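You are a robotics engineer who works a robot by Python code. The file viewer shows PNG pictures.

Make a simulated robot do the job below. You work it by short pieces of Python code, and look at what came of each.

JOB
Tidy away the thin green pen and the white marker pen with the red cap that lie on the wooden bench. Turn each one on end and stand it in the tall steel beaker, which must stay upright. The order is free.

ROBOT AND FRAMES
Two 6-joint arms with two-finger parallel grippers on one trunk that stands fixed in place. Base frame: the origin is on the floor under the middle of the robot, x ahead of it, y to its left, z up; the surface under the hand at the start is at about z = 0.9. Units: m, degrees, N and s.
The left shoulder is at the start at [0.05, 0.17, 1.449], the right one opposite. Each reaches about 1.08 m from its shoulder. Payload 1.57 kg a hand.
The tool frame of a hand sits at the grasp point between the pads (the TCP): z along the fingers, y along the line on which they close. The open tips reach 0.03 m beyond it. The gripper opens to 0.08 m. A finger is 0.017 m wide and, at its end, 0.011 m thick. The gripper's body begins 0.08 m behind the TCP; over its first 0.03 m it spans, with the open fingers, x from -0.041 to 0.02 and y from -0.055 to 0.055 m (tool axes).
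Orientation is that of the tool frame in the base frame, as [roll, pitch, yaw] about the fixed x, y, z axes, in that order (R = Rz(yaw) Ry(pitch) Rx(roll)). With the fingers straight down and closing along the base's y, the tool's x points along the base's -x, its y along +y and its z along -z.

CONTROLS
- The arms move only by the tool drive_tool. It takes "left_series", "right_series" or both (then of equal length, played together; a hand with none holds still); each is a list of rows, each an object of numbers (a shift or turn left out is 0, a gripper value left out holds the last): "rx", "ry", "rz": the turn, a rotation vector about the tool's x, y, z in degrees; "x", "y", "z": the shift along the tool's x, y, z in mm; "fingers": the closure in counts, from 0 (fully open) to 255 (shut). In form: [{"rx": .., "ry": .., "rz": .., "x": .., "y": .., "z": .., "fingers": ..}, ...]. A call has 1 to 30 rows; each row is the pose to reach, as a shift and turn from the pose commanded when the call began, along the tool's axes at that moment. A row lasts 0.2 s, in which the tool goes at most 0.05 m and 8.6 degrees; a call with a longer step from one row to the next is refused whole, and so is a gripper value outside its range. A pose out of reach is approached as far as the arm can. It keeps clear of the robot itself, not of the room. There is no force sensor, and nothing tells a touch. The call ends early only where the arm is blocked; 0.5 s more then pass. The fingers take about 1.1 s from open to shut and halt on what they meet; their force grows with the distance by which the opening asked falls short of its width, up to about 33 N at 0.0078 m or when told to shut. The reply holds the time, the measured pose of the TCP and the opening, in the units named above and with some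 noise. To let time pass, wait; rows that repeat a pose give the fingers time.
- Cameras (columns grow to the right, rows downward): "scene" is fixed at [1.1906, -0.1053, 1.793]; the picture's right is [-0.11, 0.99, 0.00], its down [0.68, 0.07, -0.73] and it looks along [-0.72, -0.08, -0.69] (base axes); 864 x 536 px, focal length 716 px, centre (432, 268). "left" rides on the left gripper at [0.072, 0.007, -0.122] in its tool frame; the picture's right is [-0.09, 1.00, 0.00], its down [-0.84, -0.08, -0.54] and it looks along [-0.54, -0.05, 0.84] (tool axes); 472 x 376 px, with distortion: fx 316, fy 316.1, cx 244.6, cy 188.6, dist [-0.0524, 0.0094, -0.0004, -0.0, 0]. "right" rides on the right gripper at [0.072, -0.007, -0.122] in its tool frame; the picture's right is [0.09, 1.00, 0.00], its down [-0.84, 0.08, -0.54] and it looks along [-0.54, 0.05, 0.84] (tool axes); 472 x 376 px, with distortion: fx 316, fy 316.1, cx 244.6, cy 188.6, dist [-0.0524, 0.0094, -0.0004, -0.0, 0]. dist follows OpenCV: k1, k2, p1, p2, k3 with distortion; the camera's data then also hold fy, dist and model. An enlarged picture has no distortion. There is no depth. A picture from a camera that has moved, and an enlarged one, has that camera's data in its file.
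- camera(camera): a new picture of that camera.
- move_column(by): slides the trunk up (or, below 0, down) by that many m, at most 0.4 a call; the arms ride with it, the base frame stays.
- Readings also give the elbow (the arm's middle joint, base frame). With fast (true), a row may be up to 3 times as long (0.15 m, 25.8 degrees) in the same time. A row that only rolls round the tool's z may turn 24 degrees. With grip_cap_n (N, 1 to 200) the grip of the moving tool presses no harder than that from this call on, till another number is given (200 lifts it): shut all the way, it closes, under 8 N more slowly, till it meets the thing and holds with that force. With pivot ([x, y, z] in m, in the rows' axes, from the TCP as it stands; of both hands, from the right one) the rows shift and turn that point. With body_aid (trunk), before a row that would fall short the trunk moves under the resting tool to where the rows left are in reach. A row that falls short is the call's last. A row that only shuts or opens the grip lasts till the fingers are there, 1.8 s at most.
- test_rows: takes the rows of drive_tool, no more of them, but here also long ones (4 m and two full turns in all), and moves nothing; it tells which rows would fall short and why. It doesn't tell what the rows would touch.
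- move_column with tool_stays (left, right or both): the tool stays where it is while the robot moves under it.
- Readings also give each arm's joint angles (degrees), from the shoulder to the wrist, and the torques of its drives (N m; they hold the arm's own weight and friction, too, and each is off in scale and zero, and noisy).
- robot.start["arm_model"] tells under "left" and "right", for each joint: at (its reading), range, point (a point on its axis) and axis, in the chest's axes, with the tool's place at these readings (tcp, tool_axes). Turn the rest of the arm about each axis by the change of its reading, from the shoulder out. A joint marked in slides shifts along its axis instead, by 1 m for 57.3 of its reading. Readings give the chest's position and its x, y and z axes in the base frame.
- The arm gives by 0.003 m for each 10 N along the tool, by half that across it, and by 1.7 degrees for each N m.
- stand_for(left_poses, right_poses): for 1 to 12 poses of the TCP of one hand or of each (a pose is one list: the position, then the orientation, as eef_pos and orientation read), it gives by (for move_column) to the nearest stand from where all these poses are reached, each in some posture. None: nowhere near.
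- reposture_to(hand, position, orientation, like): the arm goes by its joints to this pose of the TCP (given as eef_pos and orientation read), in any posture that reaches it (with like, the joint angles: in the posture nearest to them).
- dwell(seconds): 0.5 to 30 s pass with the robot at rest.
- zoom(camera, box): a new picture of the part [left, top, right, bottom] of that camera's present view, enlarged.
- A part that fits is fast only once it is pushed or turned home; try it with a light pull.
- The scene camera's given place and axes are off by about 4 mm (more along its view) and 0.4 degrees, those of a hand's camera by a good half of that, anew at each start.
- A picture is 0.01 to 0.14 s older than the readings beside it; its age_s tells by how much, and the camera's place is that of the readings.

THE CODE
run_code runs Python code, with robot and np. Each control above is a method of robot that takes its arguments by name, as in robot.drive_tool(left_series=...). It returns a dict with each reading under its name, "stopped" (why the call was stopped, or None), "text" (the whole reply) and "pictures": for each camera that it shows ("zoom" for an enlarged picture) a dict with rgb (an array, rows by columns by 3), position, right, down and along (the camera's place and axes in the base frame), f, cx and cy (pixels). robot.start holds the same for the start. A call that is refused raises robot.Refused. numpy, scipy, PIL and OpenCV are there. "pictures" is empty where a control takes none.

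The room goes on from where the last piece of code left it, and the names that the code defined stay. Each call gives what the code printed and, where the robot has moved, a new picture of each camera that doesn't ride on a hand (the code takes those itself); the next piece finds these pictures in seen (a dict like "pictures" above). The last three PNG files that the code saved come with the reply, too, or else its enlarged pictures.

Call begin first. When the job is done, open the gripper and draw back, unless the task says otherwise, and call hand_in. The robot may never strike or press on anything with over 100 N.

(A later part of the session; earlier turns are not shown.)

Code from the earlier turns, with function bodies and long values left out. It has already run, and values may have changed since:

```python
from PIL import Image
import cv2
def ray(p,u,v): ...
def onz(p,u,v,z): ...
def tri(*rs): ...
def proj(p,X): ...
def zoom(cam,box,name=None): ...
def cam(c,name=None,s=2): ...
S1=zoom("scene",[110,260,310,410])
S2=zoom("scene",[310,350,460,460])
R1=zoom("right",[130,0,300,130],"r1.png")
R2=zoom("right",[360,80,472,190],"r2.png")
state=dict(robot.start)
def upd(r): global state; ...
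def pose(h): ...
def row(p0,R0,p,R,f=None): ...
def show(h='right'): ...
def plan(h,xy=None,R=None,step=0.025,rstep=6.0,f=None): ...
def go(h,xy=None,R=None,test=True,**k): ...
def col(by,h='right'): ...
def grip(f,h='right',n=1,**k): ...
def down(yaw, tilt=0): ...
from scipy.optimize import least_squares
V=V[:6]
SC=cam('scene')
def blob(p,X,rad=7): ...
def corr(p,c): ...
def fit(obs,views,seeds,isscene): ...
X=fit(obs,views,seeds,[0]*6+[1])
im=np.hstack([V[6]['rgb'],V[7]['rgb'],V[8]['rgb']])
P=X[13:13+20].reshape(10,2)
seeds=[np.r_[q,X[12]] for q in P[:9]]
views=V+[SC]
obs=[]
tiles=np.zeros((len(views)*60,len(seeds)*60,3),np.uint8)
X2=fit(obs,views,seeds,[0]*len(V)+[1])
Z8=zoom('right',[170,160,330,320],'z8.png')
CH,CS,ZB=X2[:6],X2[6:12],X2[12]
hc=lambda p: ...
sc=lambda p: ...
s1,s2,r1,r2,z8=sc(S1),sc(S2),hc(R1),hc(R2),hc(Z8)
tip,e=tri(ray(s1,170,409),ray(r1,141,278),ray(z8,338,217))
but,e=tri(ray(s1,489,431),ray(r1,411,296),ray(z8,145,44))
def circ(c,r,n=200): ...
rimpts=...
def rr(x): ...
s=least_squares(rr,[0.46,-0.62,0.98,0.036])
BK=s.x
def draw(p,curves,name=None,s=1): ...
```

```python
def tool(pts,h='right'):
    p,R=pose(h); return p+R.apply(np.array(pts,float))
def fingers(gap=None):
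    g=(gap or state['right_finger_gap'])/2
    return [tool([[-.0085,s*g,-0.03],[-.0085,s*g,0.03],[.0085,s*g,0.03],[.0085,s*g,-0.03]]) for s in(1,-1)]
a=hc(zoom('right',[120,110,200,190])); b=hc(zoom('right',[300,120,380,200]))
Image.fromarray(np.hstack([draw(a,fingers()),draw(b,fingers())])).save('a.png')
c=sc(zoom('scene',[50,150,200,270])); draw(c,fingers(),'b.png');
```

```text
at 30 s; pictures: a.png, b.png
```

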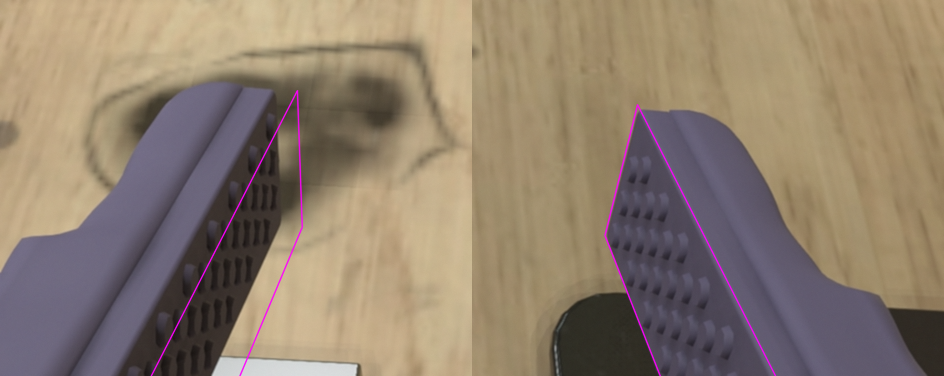

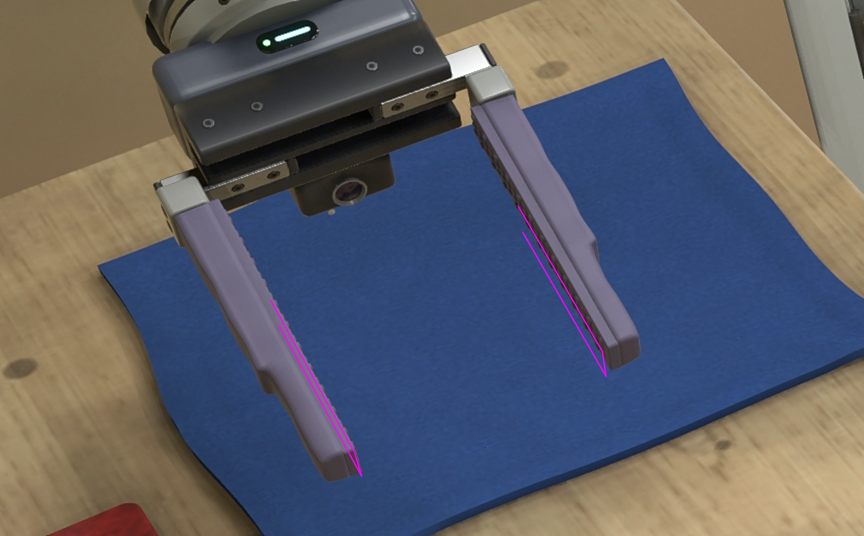

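```python
col(0.07)
mE=np.array([0.6214,-0.2912,ZB+0.009]); mC=np.array([0.5278,-0.1951,ZB+0.009])
dm=(mC-mE)/np.linalg.norm(mC-mE); yawm=np.degrees(np.arctan2(dm[1],dm[0])); print(yawm,np.linalg.norm(mC-mE))
gm=mE+dm*0.032
go('right',[0.54,-0.48],down(-80,0))
go('right',[0.58,-0.35],down(30,0))
go('right',gm,down(yawm,0))
M1=hc(cam('right')); draw(M1,[np.array([mE,mC]),np.array([gm])],'a.png',2);
```

```text
t 31.3 right [0.4602, -0.6198, 1.2032] [180.0, -64.9, 43.2] gap 0.0801 q [65.7, 0.0, 6.9, 6.9, 63.6, -106.9, 81.8] chest z 1.2989 stopped None
134.24495963562126 0.13414980432337567
t 34.8 right [0.5412, -0.4777, 1.0779] [179.9, 0.1, 100.2] gap 0.0801 q [32.2, 0.0, 5.1, 5.1, 0.0, -89.8, 47.6] chest z 1.2956 stopped None
t 39.3 right [0.5801, -0.3496, 1.0789] [-179.8, 0.2, -150.1] gap 0.0801 q [18.9, 0.0, 4.5, 4.5, 0.0, -89.8, -48.9] chest z 1.2956 stopped None
t 43.4 right [0.5975, -0.2699, 1.0789] [179.6, 0.4, -45.7] gap 0.0801 q [10.3, 0.0, 4.6, 4.6, -0.1, -90.5, -144.7] chest z 1.2956 stopped None
at 43 s; pictures: scene, a.png
```

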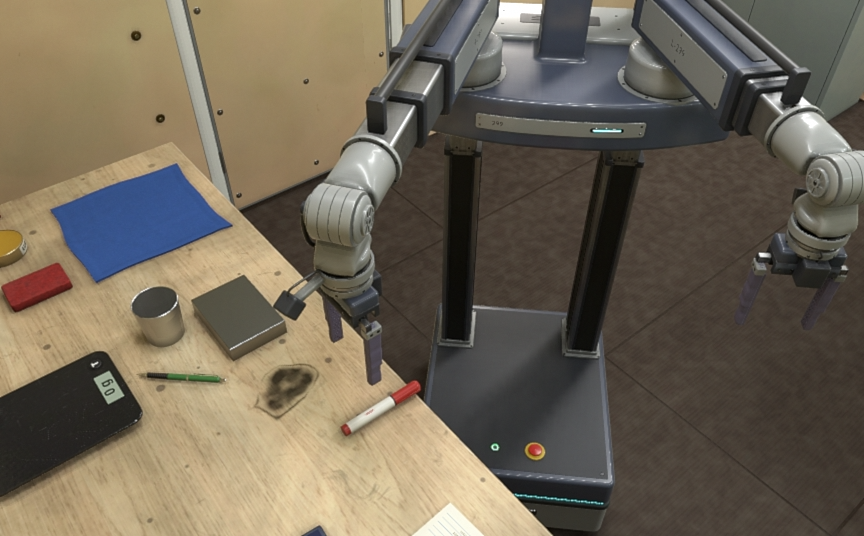

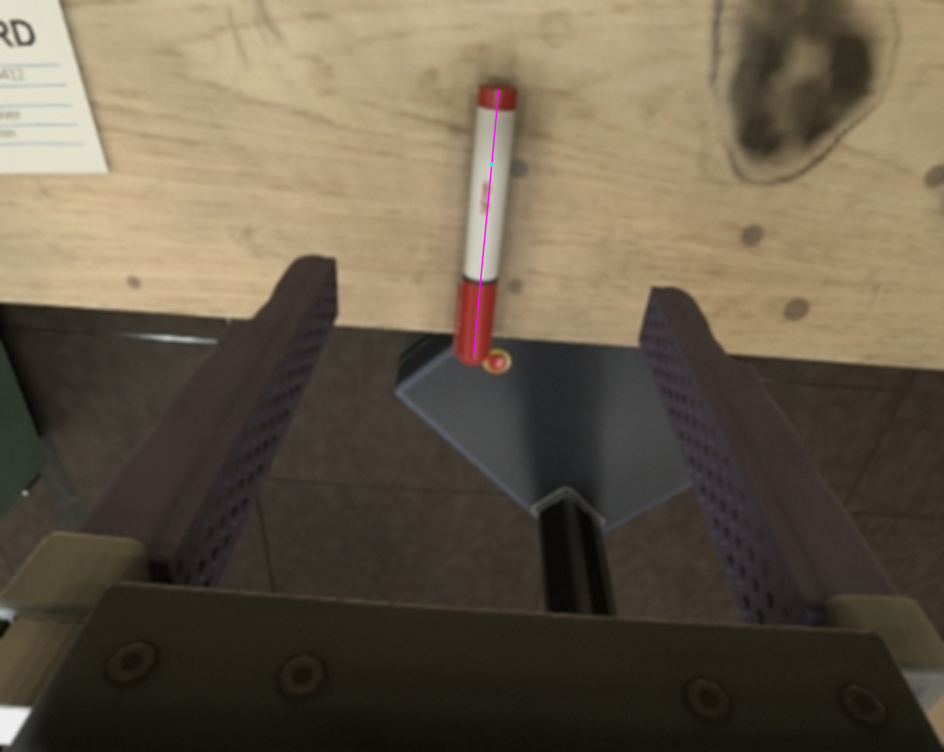

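```python
grip(125)
go('right',gm,down(yawm,0))
col(0.965-pose('right')[0][2])
go('right',gm,down(yawm,0))
M2=hc(cam('right')); draw(M2,[np.array([mE,mC]),np.array([gm])]+fingers(),'a.png',2);
c=sc(zoom('scene',[300,340,460,460])); draw(c,fingers(),'b.png');
```

```text
t 44.4 right [0.5978, -0.2698, 1.0788] [179.6, 0.3, -46.1] gap 0.0411 q [10.3, 0.0, 4.6, 4.6, -0.1, -90.5, -144.2] chest z 1.2956 stopped None
t 45.2 right [0.5998, -0.2687, 1.0783] [180.0, 0.1, -45.6] gap 0.0411 q [10.2, 0.0, 4.5, 4.5, 0.0, -90.0, -144.6] chest z 1.2956 stopped None
t 47.0 right [0.5996, -0.269, 0.9632] [180.0, 0.1, -45.6] gap 0.0411 q [10.2, 0.0, 4.5, 4.5, 0.0, -90.0, -144.6] chest z 1.1853 stopped None
t 47.8 right [0.5999, -0.2681, 0.9636] [180.0, 0.1, -45.6] gap 0.0411 q [10.1, 0.0, 4.5, 4.5, 0.0, -90.0, -144.5] chest z 1.1852 stopped None
at 48 s; pictures: scene, a.png, b.png
```

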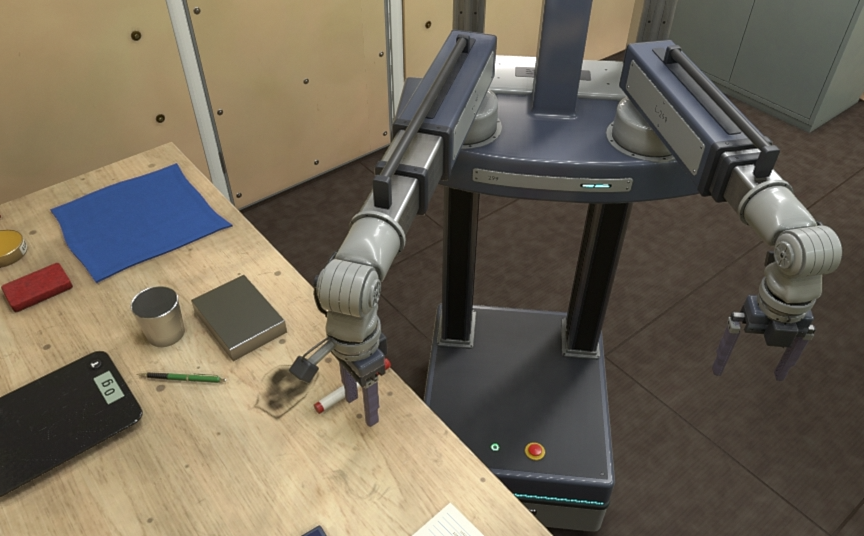

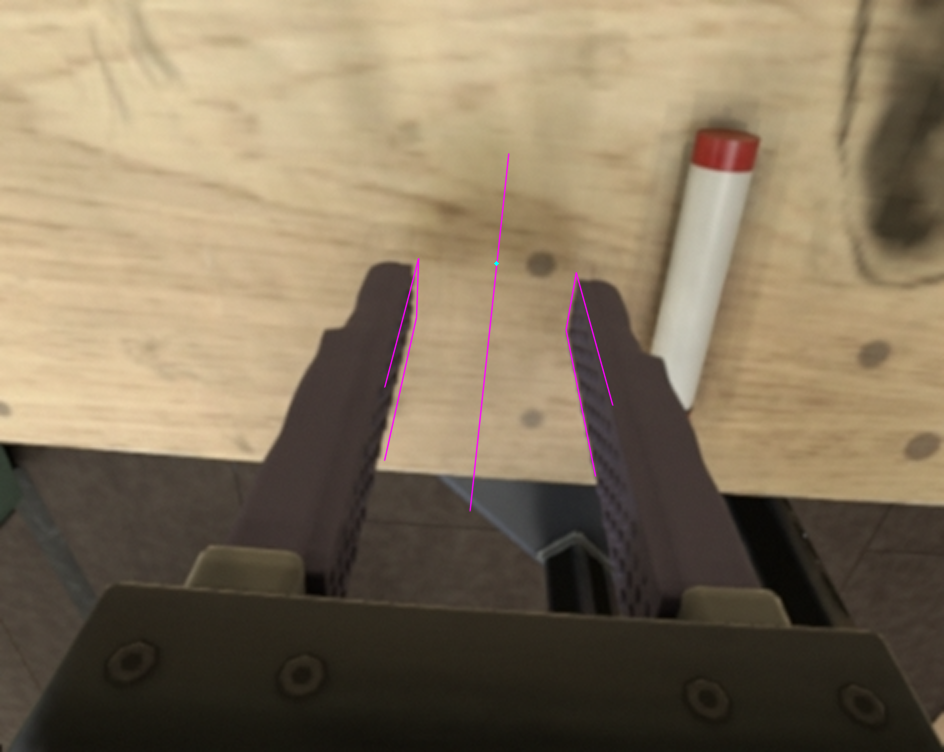

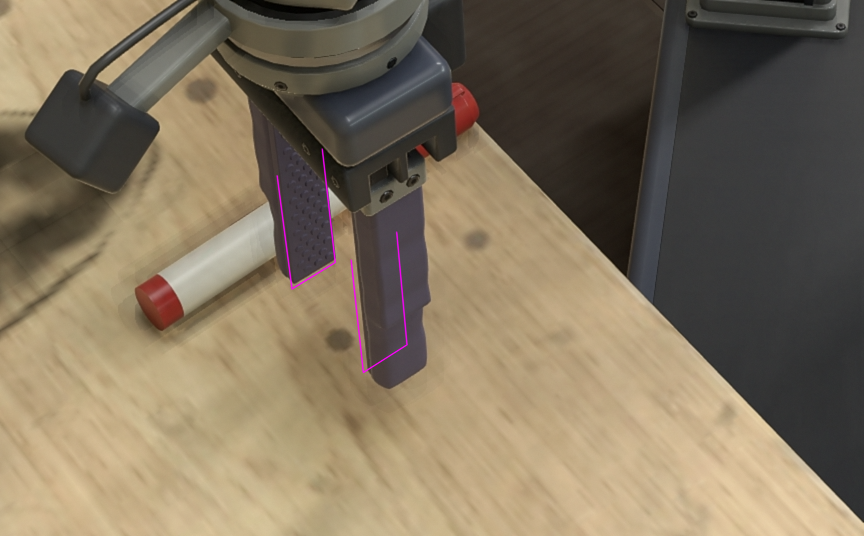

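```python
col(0.05)
A1=hc(cam('right'))
upd(robot.dwell(seconds=2))
A2=hc(cam('right'))
Image.fromarray(np.hstack([A1['rgb'],A2['rgb']])).save('a.png')
c=sc(zoom('scene',[110,260,310,410])); draw(c,[circ(BK[:3],BK[3]),np.array([tip,but])],'b.png');
S3=sc(zoom('scene',[280,330,440,450],'c.png'))
```

```text
t 49.0 right [0.5993, -0.2678, 1.0141] [180.0, 0.1, -45.6] gap 0.0411 q [10.1, 0.0, 4.5, 4.5, 0.0, -90.0, -144.5] chest z 1.2335 stopped None
at 51 s; pictures: scene, a.png, b.png, c.png
```

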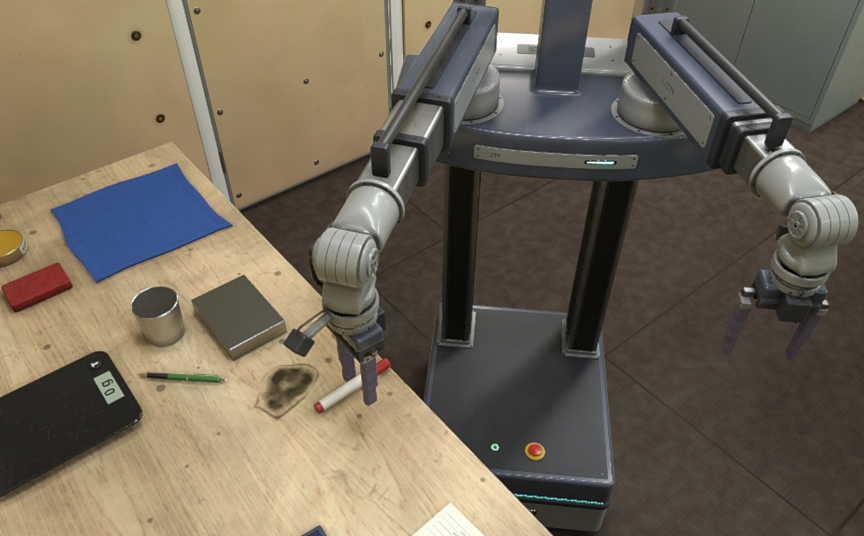

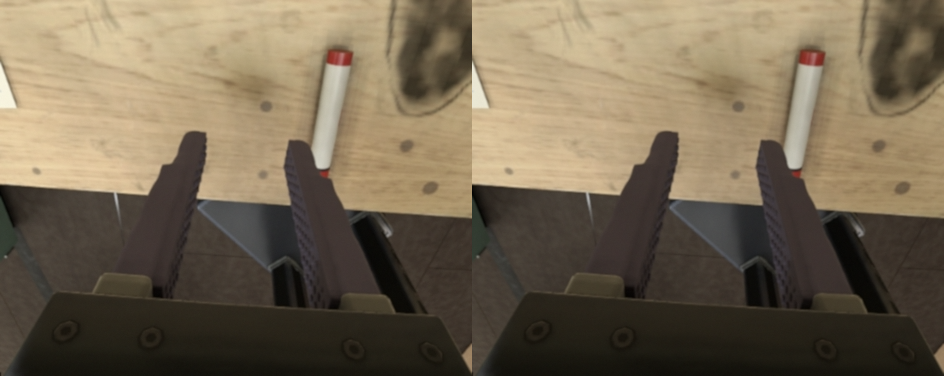

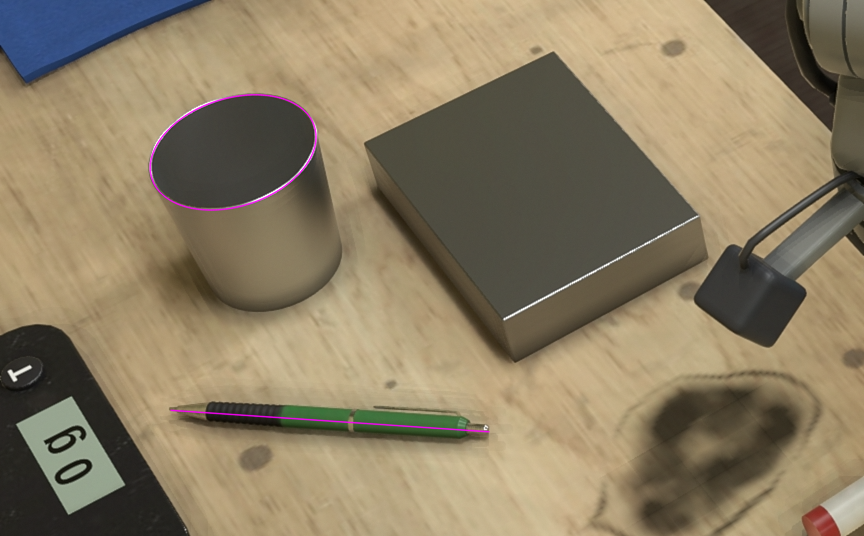

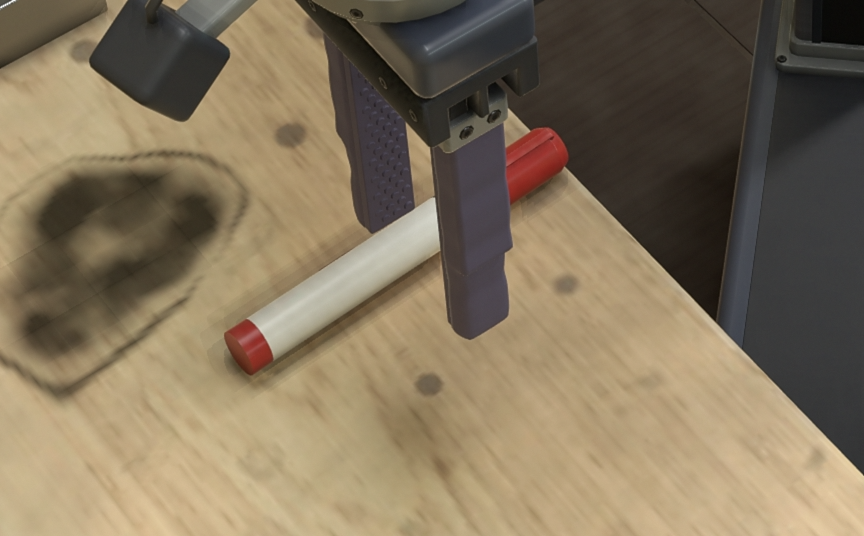

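```python
mE=onz(S3,239,352,ZB+0.009); mC=onz(S3,555,146,ZB+0.009); print(mE,mC,np.linalg.norm(mC-mE))
print(onz(A2,340.5,52,ZB+0.009),onz(A2,322,166,ZB+0.009))
dm=(mC-mE)/np.linalg.norm(mC-mE); yawm=np.degrees(np.arctan2(dm[1],dm[0])); print(yawm)
gm=mE+dm*0.032
go('right',gm,down(yawm,0))
col(0.970-pose('right')[0][2])
go('right',gm,down(yawm,0))
M2=hc(cam('right')); draw(M2,[np.array([mE,mC]),np.array([gm])]+fingers(),'a.png',2);
```

```text
[ 0.5875 -0.339   0.9104] [ 0.4893 -0.2473  0.9104] 0.1343264733839967
[ 0.5863 -0.3397  0.9104] [ 0.5204 -0.2822  0.9104]
136.9615487090741
t 52.4 right [0.5631, -0.3173, 1.0146] [-179.6, -0.1, -43.3] gap 0.0411 q [16.1, 0.0, 3.8, 3.8, 0.3, -89.7, -152.8] chest z 1.2336 stopped None
t 53.3 right [0.5647, -0.3176, 0.9694] [-179.8, -0.1, -43.3] gap 0.0411 q [16.1, 0.0, 3.8, 3.8, 0.2, -89.7, -152.8] chest z 1.1891 stopped None
t 54.1 right [0.5641, -0.3168, 0.9702] [-179.7, -0.1, -42.8] gap 0.0411 q [16.0, 0.0, 3.8, 3.8, 0.2, -89.8, -153.2] chest z 1.19 stopped None
at 54 s; pictures: scene, a.png
```

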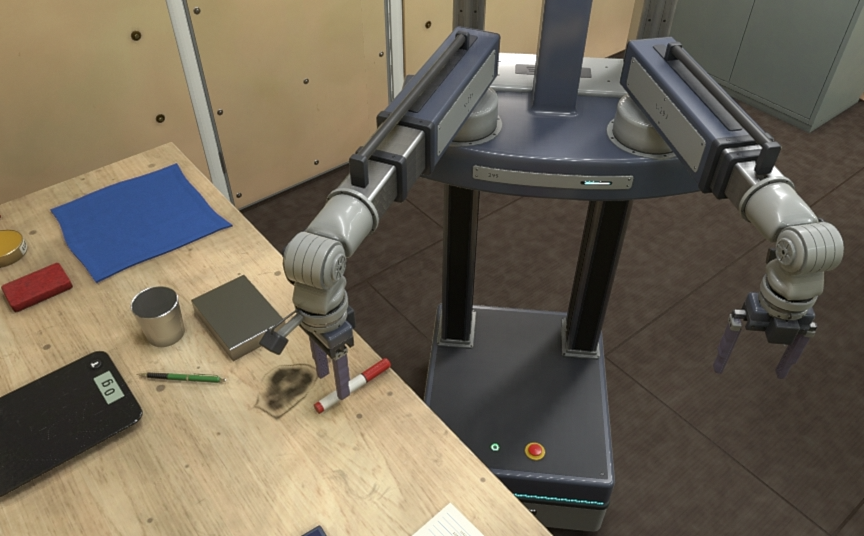

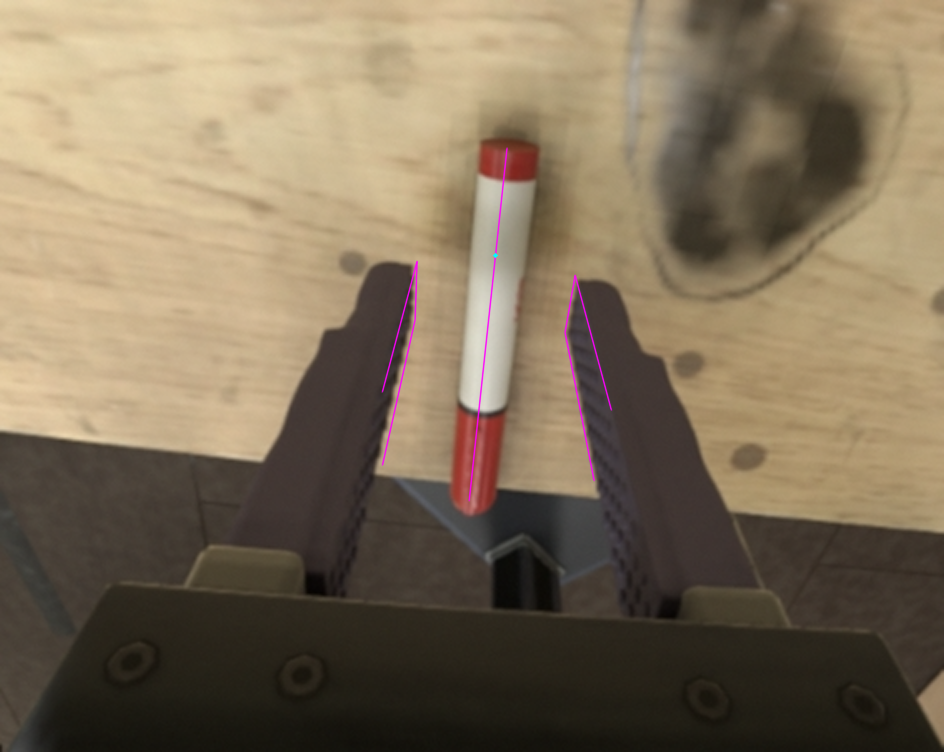

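```python
def settle(n=1):
    ps=[]
    for i in range(n):
        upd(robot.dwell(seconds=0.5)); ps.append(state['right_eef_pos'])
    return np.mean(ps,0)
col(0.941-pose('right')[0][2])
p=settle(2); print(p)
col(0.934-p[2])
p=settle(2); print(p)
M3=hc(cam('right')); draw(M3,[np.array([mE,mC]),np.array([gm])]+fingers(),'a.png',2);
c=sc(zoom('scene',[290,345,410,435])); draw(c,fingers(),'b.png');
```

```text
t 54.9 right [0.5633, -0.3164, 0.9394] [-179.7, -0.1, -42.8] gap 0.0411 q [16.0, 0.0, 3.8, 3.8, 0.2, -89.8, -153.2] chest z 1.1598 stopped None
[ 0.5632 -0.3175  0.9395]
t 56.6 right [0.5645, -0.3172, 0.935] [-179.7, -0.1, -42.8] gap 0.0411 q [16.0, 0.0, 3.8, 3.8, 0.2, -89.8, -153.2] chest z 1.157 stopped None
[ 0.5644 -0.3172  0.9354]
at 58 s; pictures: scene, a.png, b.png
```

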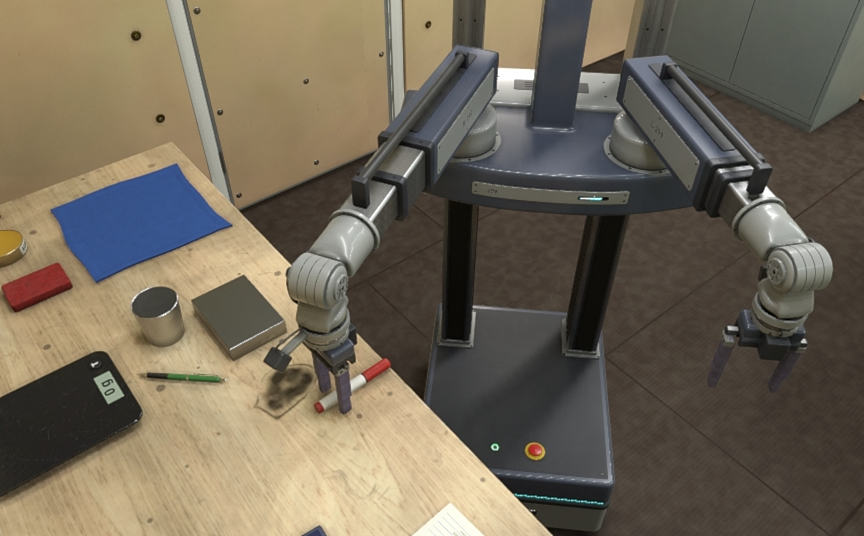

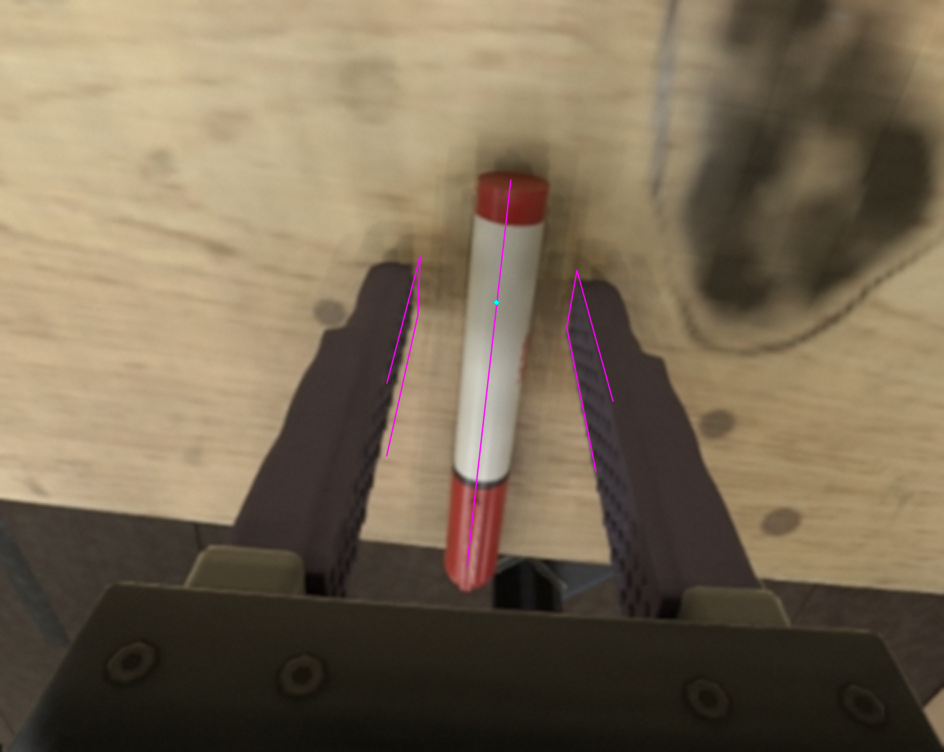

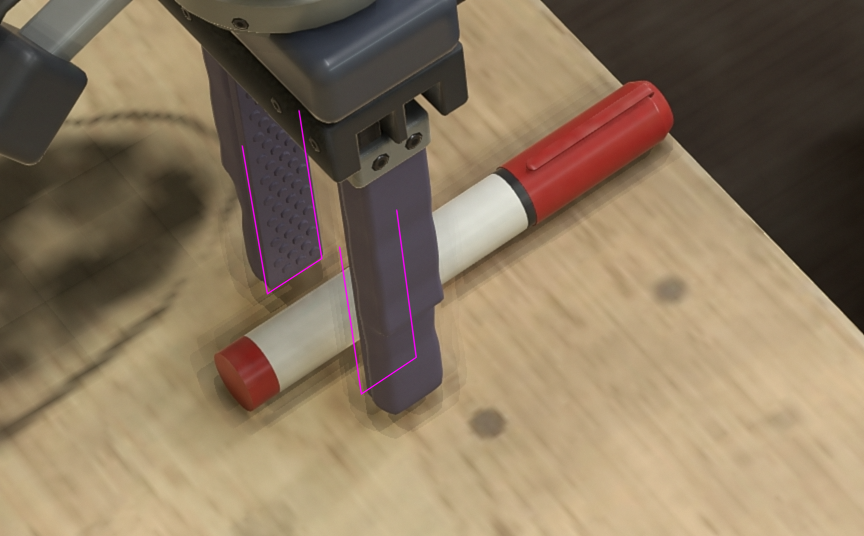

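```python
col(-0.0015); print(settle(1))
grip(255,grip_cap_n=20); pg=settle(2); print(pg); show()
Rg=pose('right')[1]
mE_t=Rg.inv().apply(mE-pg); mC_t=Rg.inv().apply(mC-pg); mE_t[1]=mC_t[1]=0; print(mE_t,mC_t)
col(0.04)
M3=hc(cam('right')); draw(M3,[tool([mE_t,mC_t])]+fingers(),'a.png',2);
c=sc(zoom('scene',[280,320,420,430])); draw(c,[tool([mE_t,mC_t])],'b.png');
```

```text
t 58.1 right [0.5629, -0.3169, 0.9337] [-179.7, -0.1, -42.8] gap 0.0411 q [16.1, 0.0, 3.8, 3.8, 0.2, -89.8, -153.3] chest z 1.154 stopped None
[ 0.563  -0.317   0.9338]
t 60.2 right [0.5647, -0.3176, 0.9335] [-179.7, -0.1, -42.8] gap 0.0161 q [16.1, 0.0, 3.8, 3.8, 0.2, -89.8, -153.2] chest z 1.1541 stopped None
[ 0.5647 -0.3176  0.9335]
t 61.2 right [0.5647, -0.3176, 0.9335] [-179.7, -0.1, -42.8] gap 0.016 q [16.1, 0.0, 3.8, 3.8, 0.2, -89.8, -153.2] chest z 1.1541 stopped None
[0.0312 0.     0.0231] [-0.1031  0.      0.0229]
t 62.4 right [0.5639, -0.3167, 0.9723] [-179.7, -0.1, -42.8] gap 0.016 q [16.1, 0.0, 3.8, 3.8, 0.2, -89.8, -153.3] chest z 1.1935 stopped None
at 62 s; pictures: scene, a.png, b.png
```

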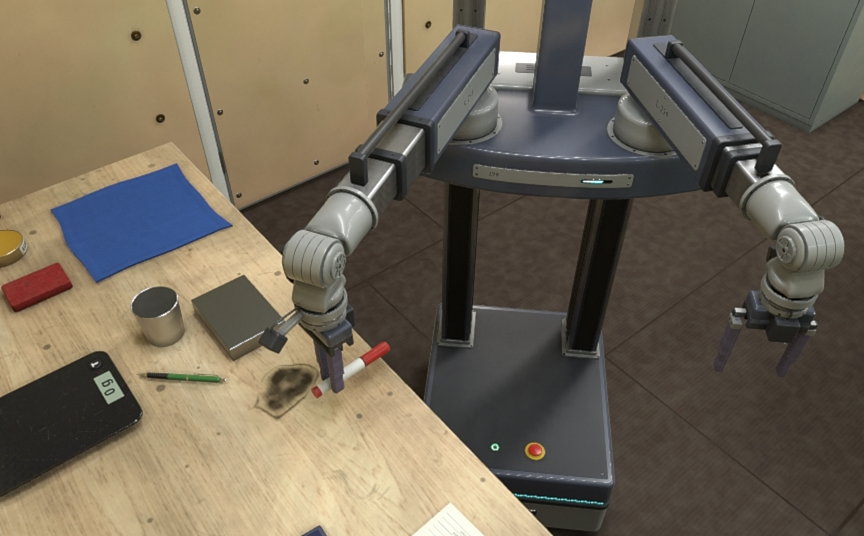

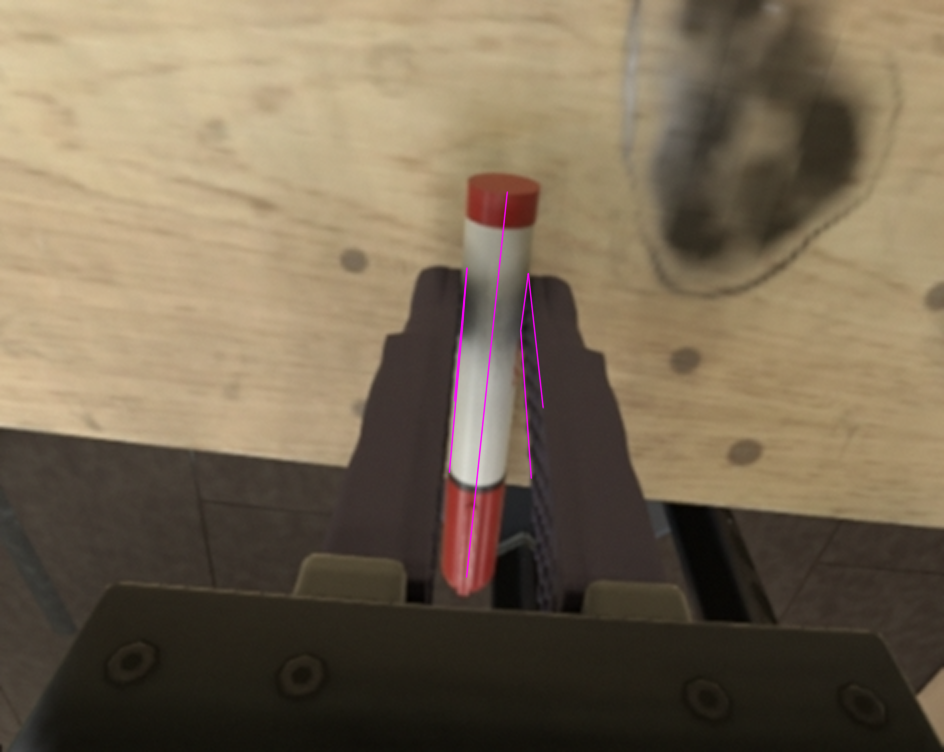

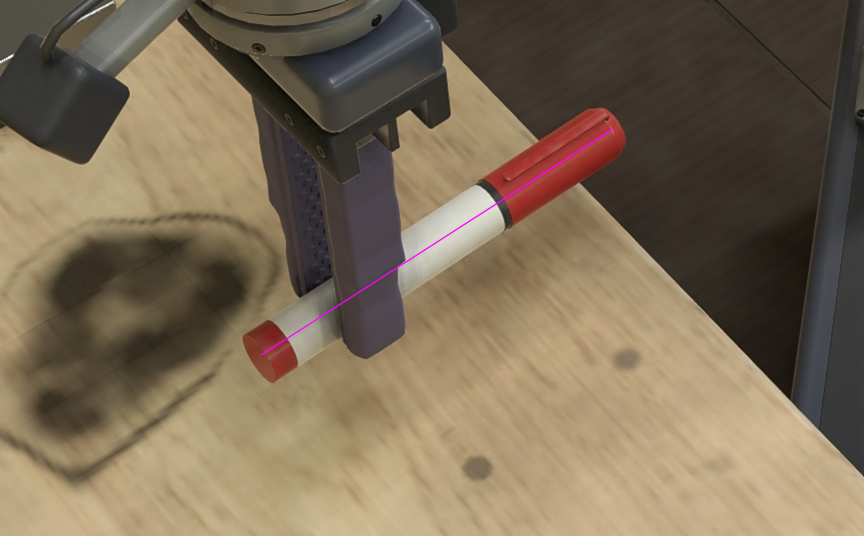

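```python
col(0.095)
go('right',[0.58,-0.40],down(20,0),rstep=5)
go('right',[0.56,-0.47],down(-100,0),rstep=5)
az=46; al=22
hh=np.array([np.cos(np.radians(az)),np.sin(np.radians(az)),0])
Rin=down(az-180,-(90-al))
bot=np.array([BK[0],BK[1],0])-0.010*hh
tcp_xy=(bot-Rin.apply(mC_t))[:2]; print(tcp_xy)
go('right',[0.52,-0.54],down(-120,-40),rstep=4)
go('right',tcp_xy,Rin,rstep=4)
print(tool([mE_t,mC_t]))
M3=hc(cam('right')); draw(M3,[tool([mE_t,mC_t]),circ(BK[:3],BK[3])],'a.png',2);
c=sc(zoom('scene',[30,120,270,360])); draw(c,[tool([mE_t,mC_t]),circ(BK[:3],BK[3])],'b.png');
```

```text
t 64.0 right [0.5632, -0.3172, 1.0682] [-179.7, -0.1, -42.8] gap 0.016 q [16.1, 0.0, 3.8, 3.8, 0.2, -89.8, -153.2] chest z 1.2885 stopped None
t 69.4 right [0.5813, -0.4001, 1.0687] [-179.8, -0.3, -160.4] gap 0.016 q [23.3, 0.0, 5.1, 5.1, -0.5, -90.1, -42.9] chest z 1.2885 stopped None
t 74.9 right [0.5596, -0.4688, 1.0683] [180.0, -0.1, 80.4] gap 0.016 q [30.5, 0.0, 5.5, 5.5, 0.1, -90.0, 69.1] chest z 1.2885 stopped None
[ 0.4646 -0.6179]
t 78.3 right [0.5194, -0.5409, 1.1196] [179.9, -39.9, 60.2] gap 0.016 q [51.0, 0.0, 6.7, 6.7, 38.0, -103.1, 73.5] chest z 1.2894 stopped None
t 80.8 right [0.4637, -0.6186, 1.2069] [-179.9, -68.2, 45.6] gap 0.016 q [65.4, 0.0, 7.2, 7.2, 66.7, -109.6, 81.8] chest z 1.2894 stopped None
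[[ 0.4868 -0.5949  1.2273]
 [ 0.4518 -0.6307  1.1027]]
at 81 s; pictures: scene, a.png, b.png
```

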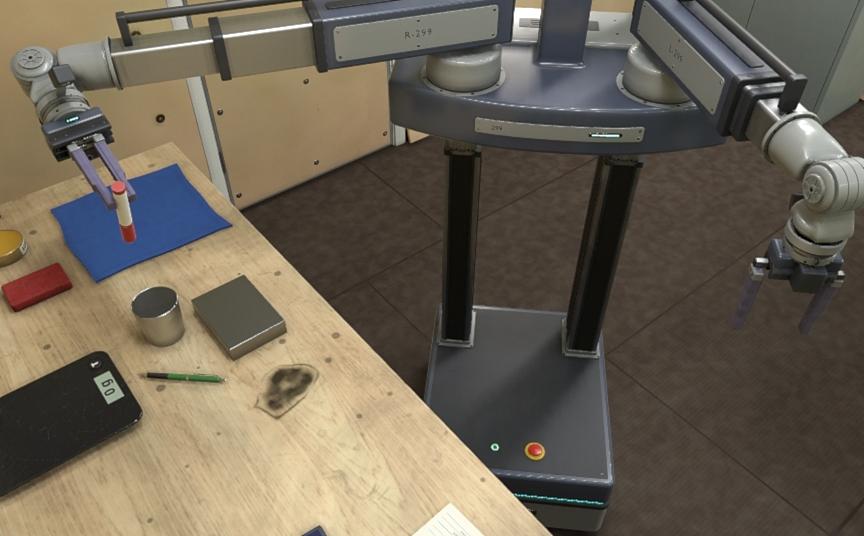

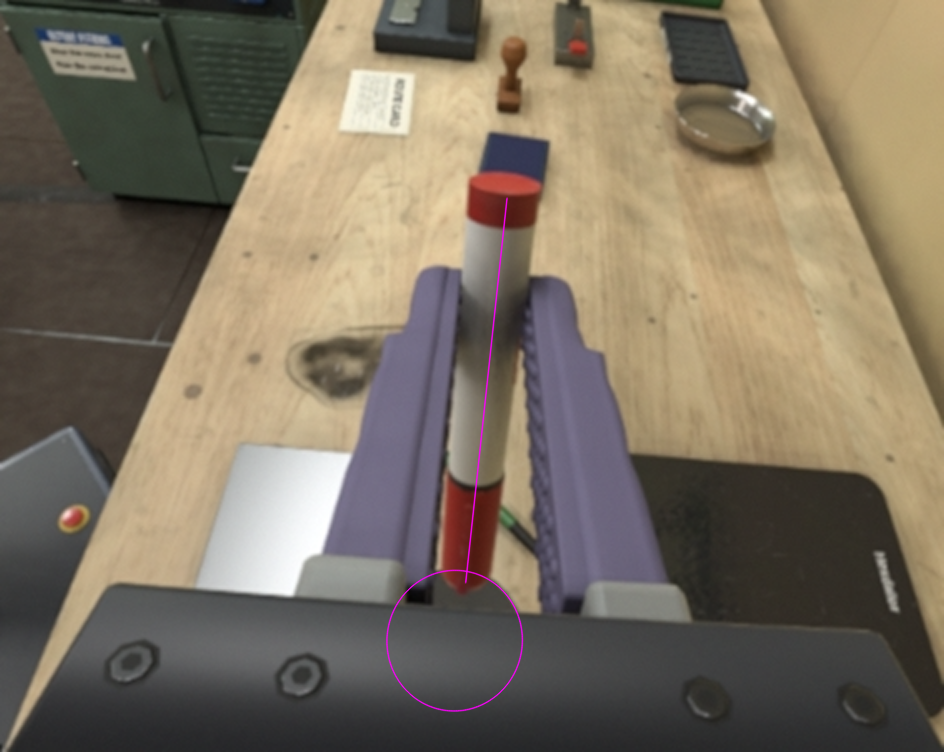

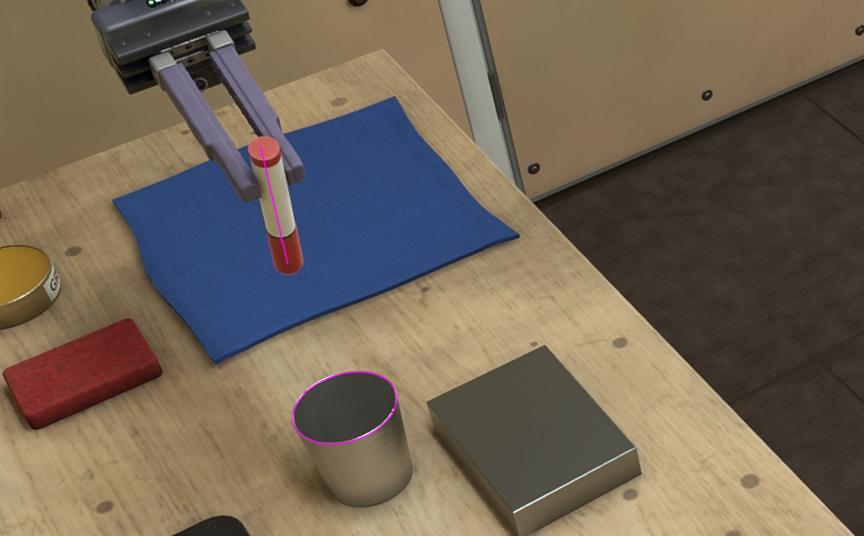

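```python
col(0.990-tool([mC_t])[0][2]); settle(1)
print(tool([mE_t,mC_t]))
M3=hc(cam('right')); draw(M3,[tool([mE_t,mC_t]),circ(BK[:3],BK[3])],'a.png',2);
c=sc(zoom('scene',[60,200,260,360])); draw(c,[tool([mE_t,mC_t]),circ(BK[:3],BK[3])],'b.png');
```

```text
t 82.6 right [0.4636, -0.6183, 1.0931] [-179.9, -68.1, 45.6] gap 0.016 q [65.4, 0.0, 7.3, 7.3, 66.5, -109.6, 81.8] chest z 1.1758 stopped None
[[ 0.4869 -0.5945  1.1133]
 [ 0.4517 -0.6305  0.9888]]
at 83 s; pictures: scene, a.png, b.png
```

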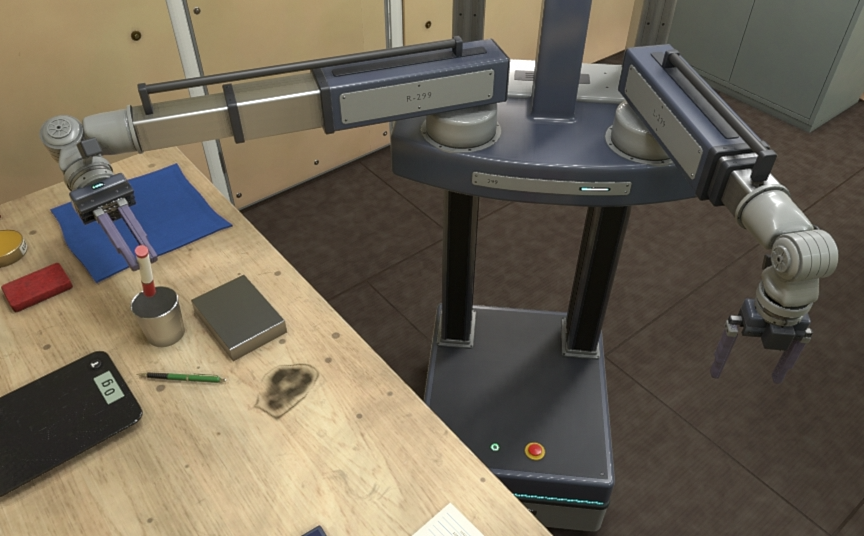

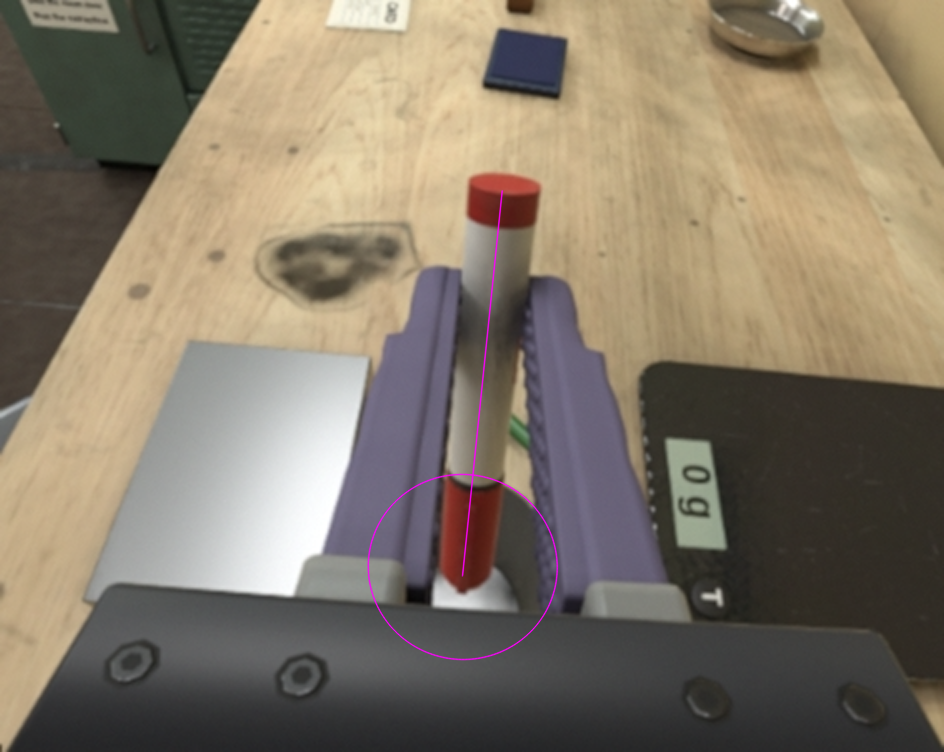

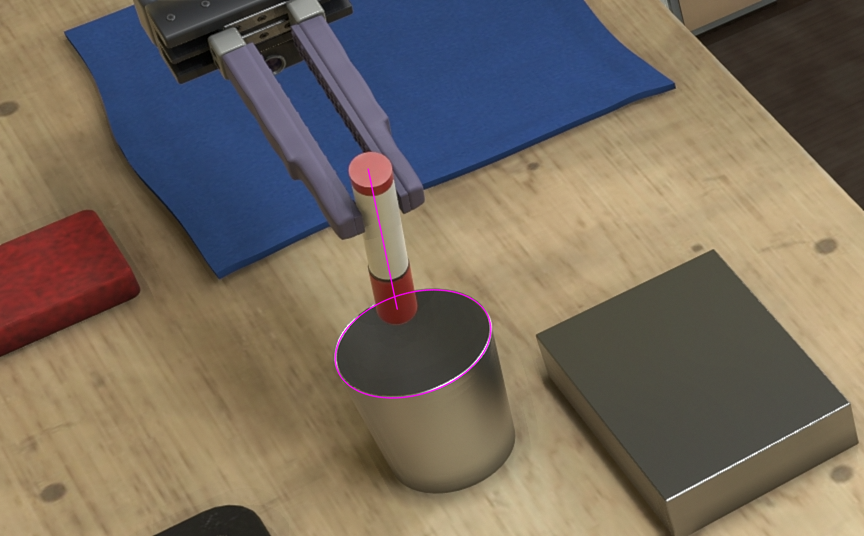

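```python
col(0.925-tool([mC_t])[0][2]); settle(1)
print(tool([mE_t,mC_t]))
col(0.9095-tool([mC_t])[0][2]); settle(1)
print(tool([mE_t,mC_t]))
M3=hc(cam('right')); draw(M3,[tool([mE_t,mC_t]),circ(BK[:3],BK[3])],'a.png',2);
c=sc(zoom('scene',[60,200,260,360])); draw(c,[tool([mE_t,mC_t]),circ(BK[:3],BK[3])],'b.png');
```

```text
t 84.4 right [0.4637, -0.6178, 1.0301] [-179.9, -68.2, 45.6] gap 0.016 q [65.4, 0.0, 7.2, 7.2, 66.6, -109.6, 81.8] chest z 1.1123 stopped None
[[ 0.4868 -0.5941  1.0504]
 [ 0.4518 -0.6299  0.9258]]
t 85.8 right [0.4648, -0.6191, 1.0144] [-179.9, -68.1, 45.6] gap 0.016 q [65.4, 0.0, 7.3, 7.3, 66.6, -109.6, 81.8] chest z 1.0975 stopped None
[[ 0.488  -0.5954  1.0346]
 [ 0.4528 -0.6314  0.9101]]
at 86 s; pictures: scene, a.png, b.png
```

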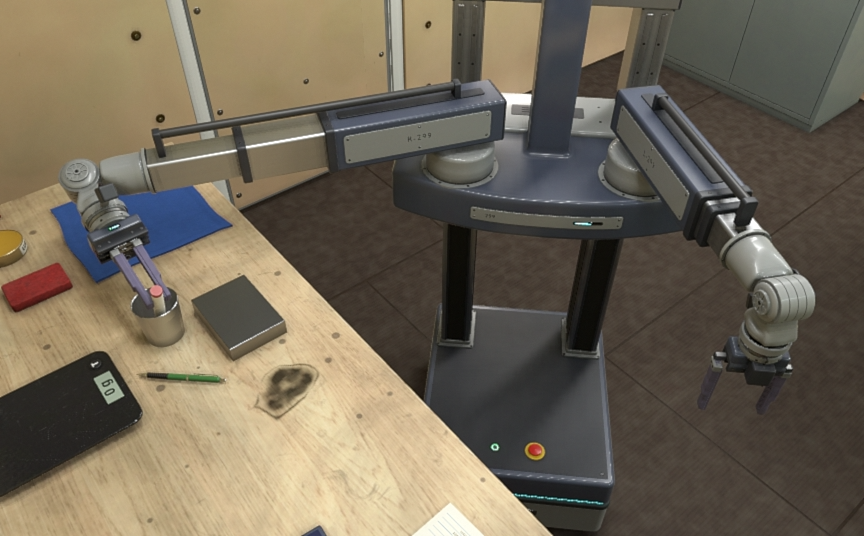

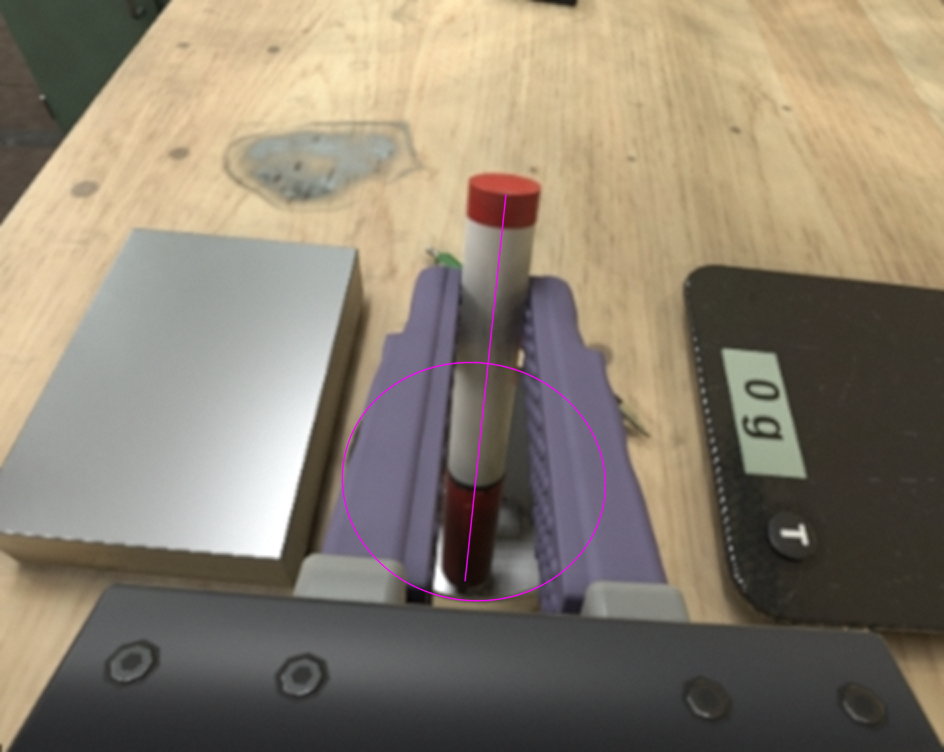

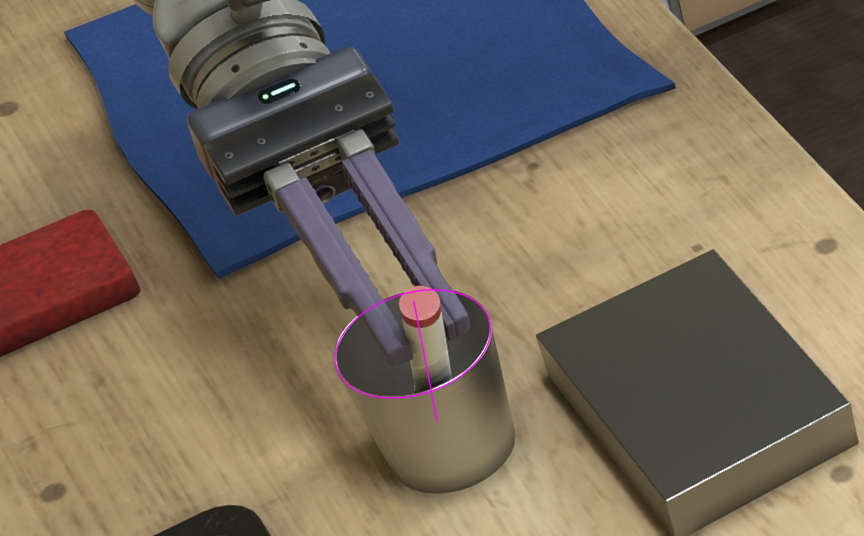

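```python
col(-0.002); print(tool([mC_t]))
r=upd(robot.drive_tool(right_series=[dict(fingers=f) for f in (205,195,185,170,150,130)])); show()
settle(2)
M3=hc(cam('right')); draw(M3,[circ(BK[:3],BK[3])],'a.png',2);
c=sc(zoom('scene',[90,240,230,360])); draw(c,[circ(BK[:3],BK[3])],'b.png');
```

```text
t 86.9 right [0.4643, -0.6179, 1.0114] [-179.9, -68.2, 45.6] gap 0.016 q [65.4, 0.0, 7.2, 7.2, 66.7, -109.6, 81.8] chest z 1.0932 stopped None
[[ 0.4524 -0.63    0.9072]]
t 88.5 right [0.4638, -0.618, 1.0116] [-179.5, -68.2, 45.3] gap 0.0396 q [65.4, 0.0, 7.2, 7.2, 66.6, -109.7, 81.9] chest z 1.0933 stopped None
at 90 s; pictures: scene, a.png, b.png
```

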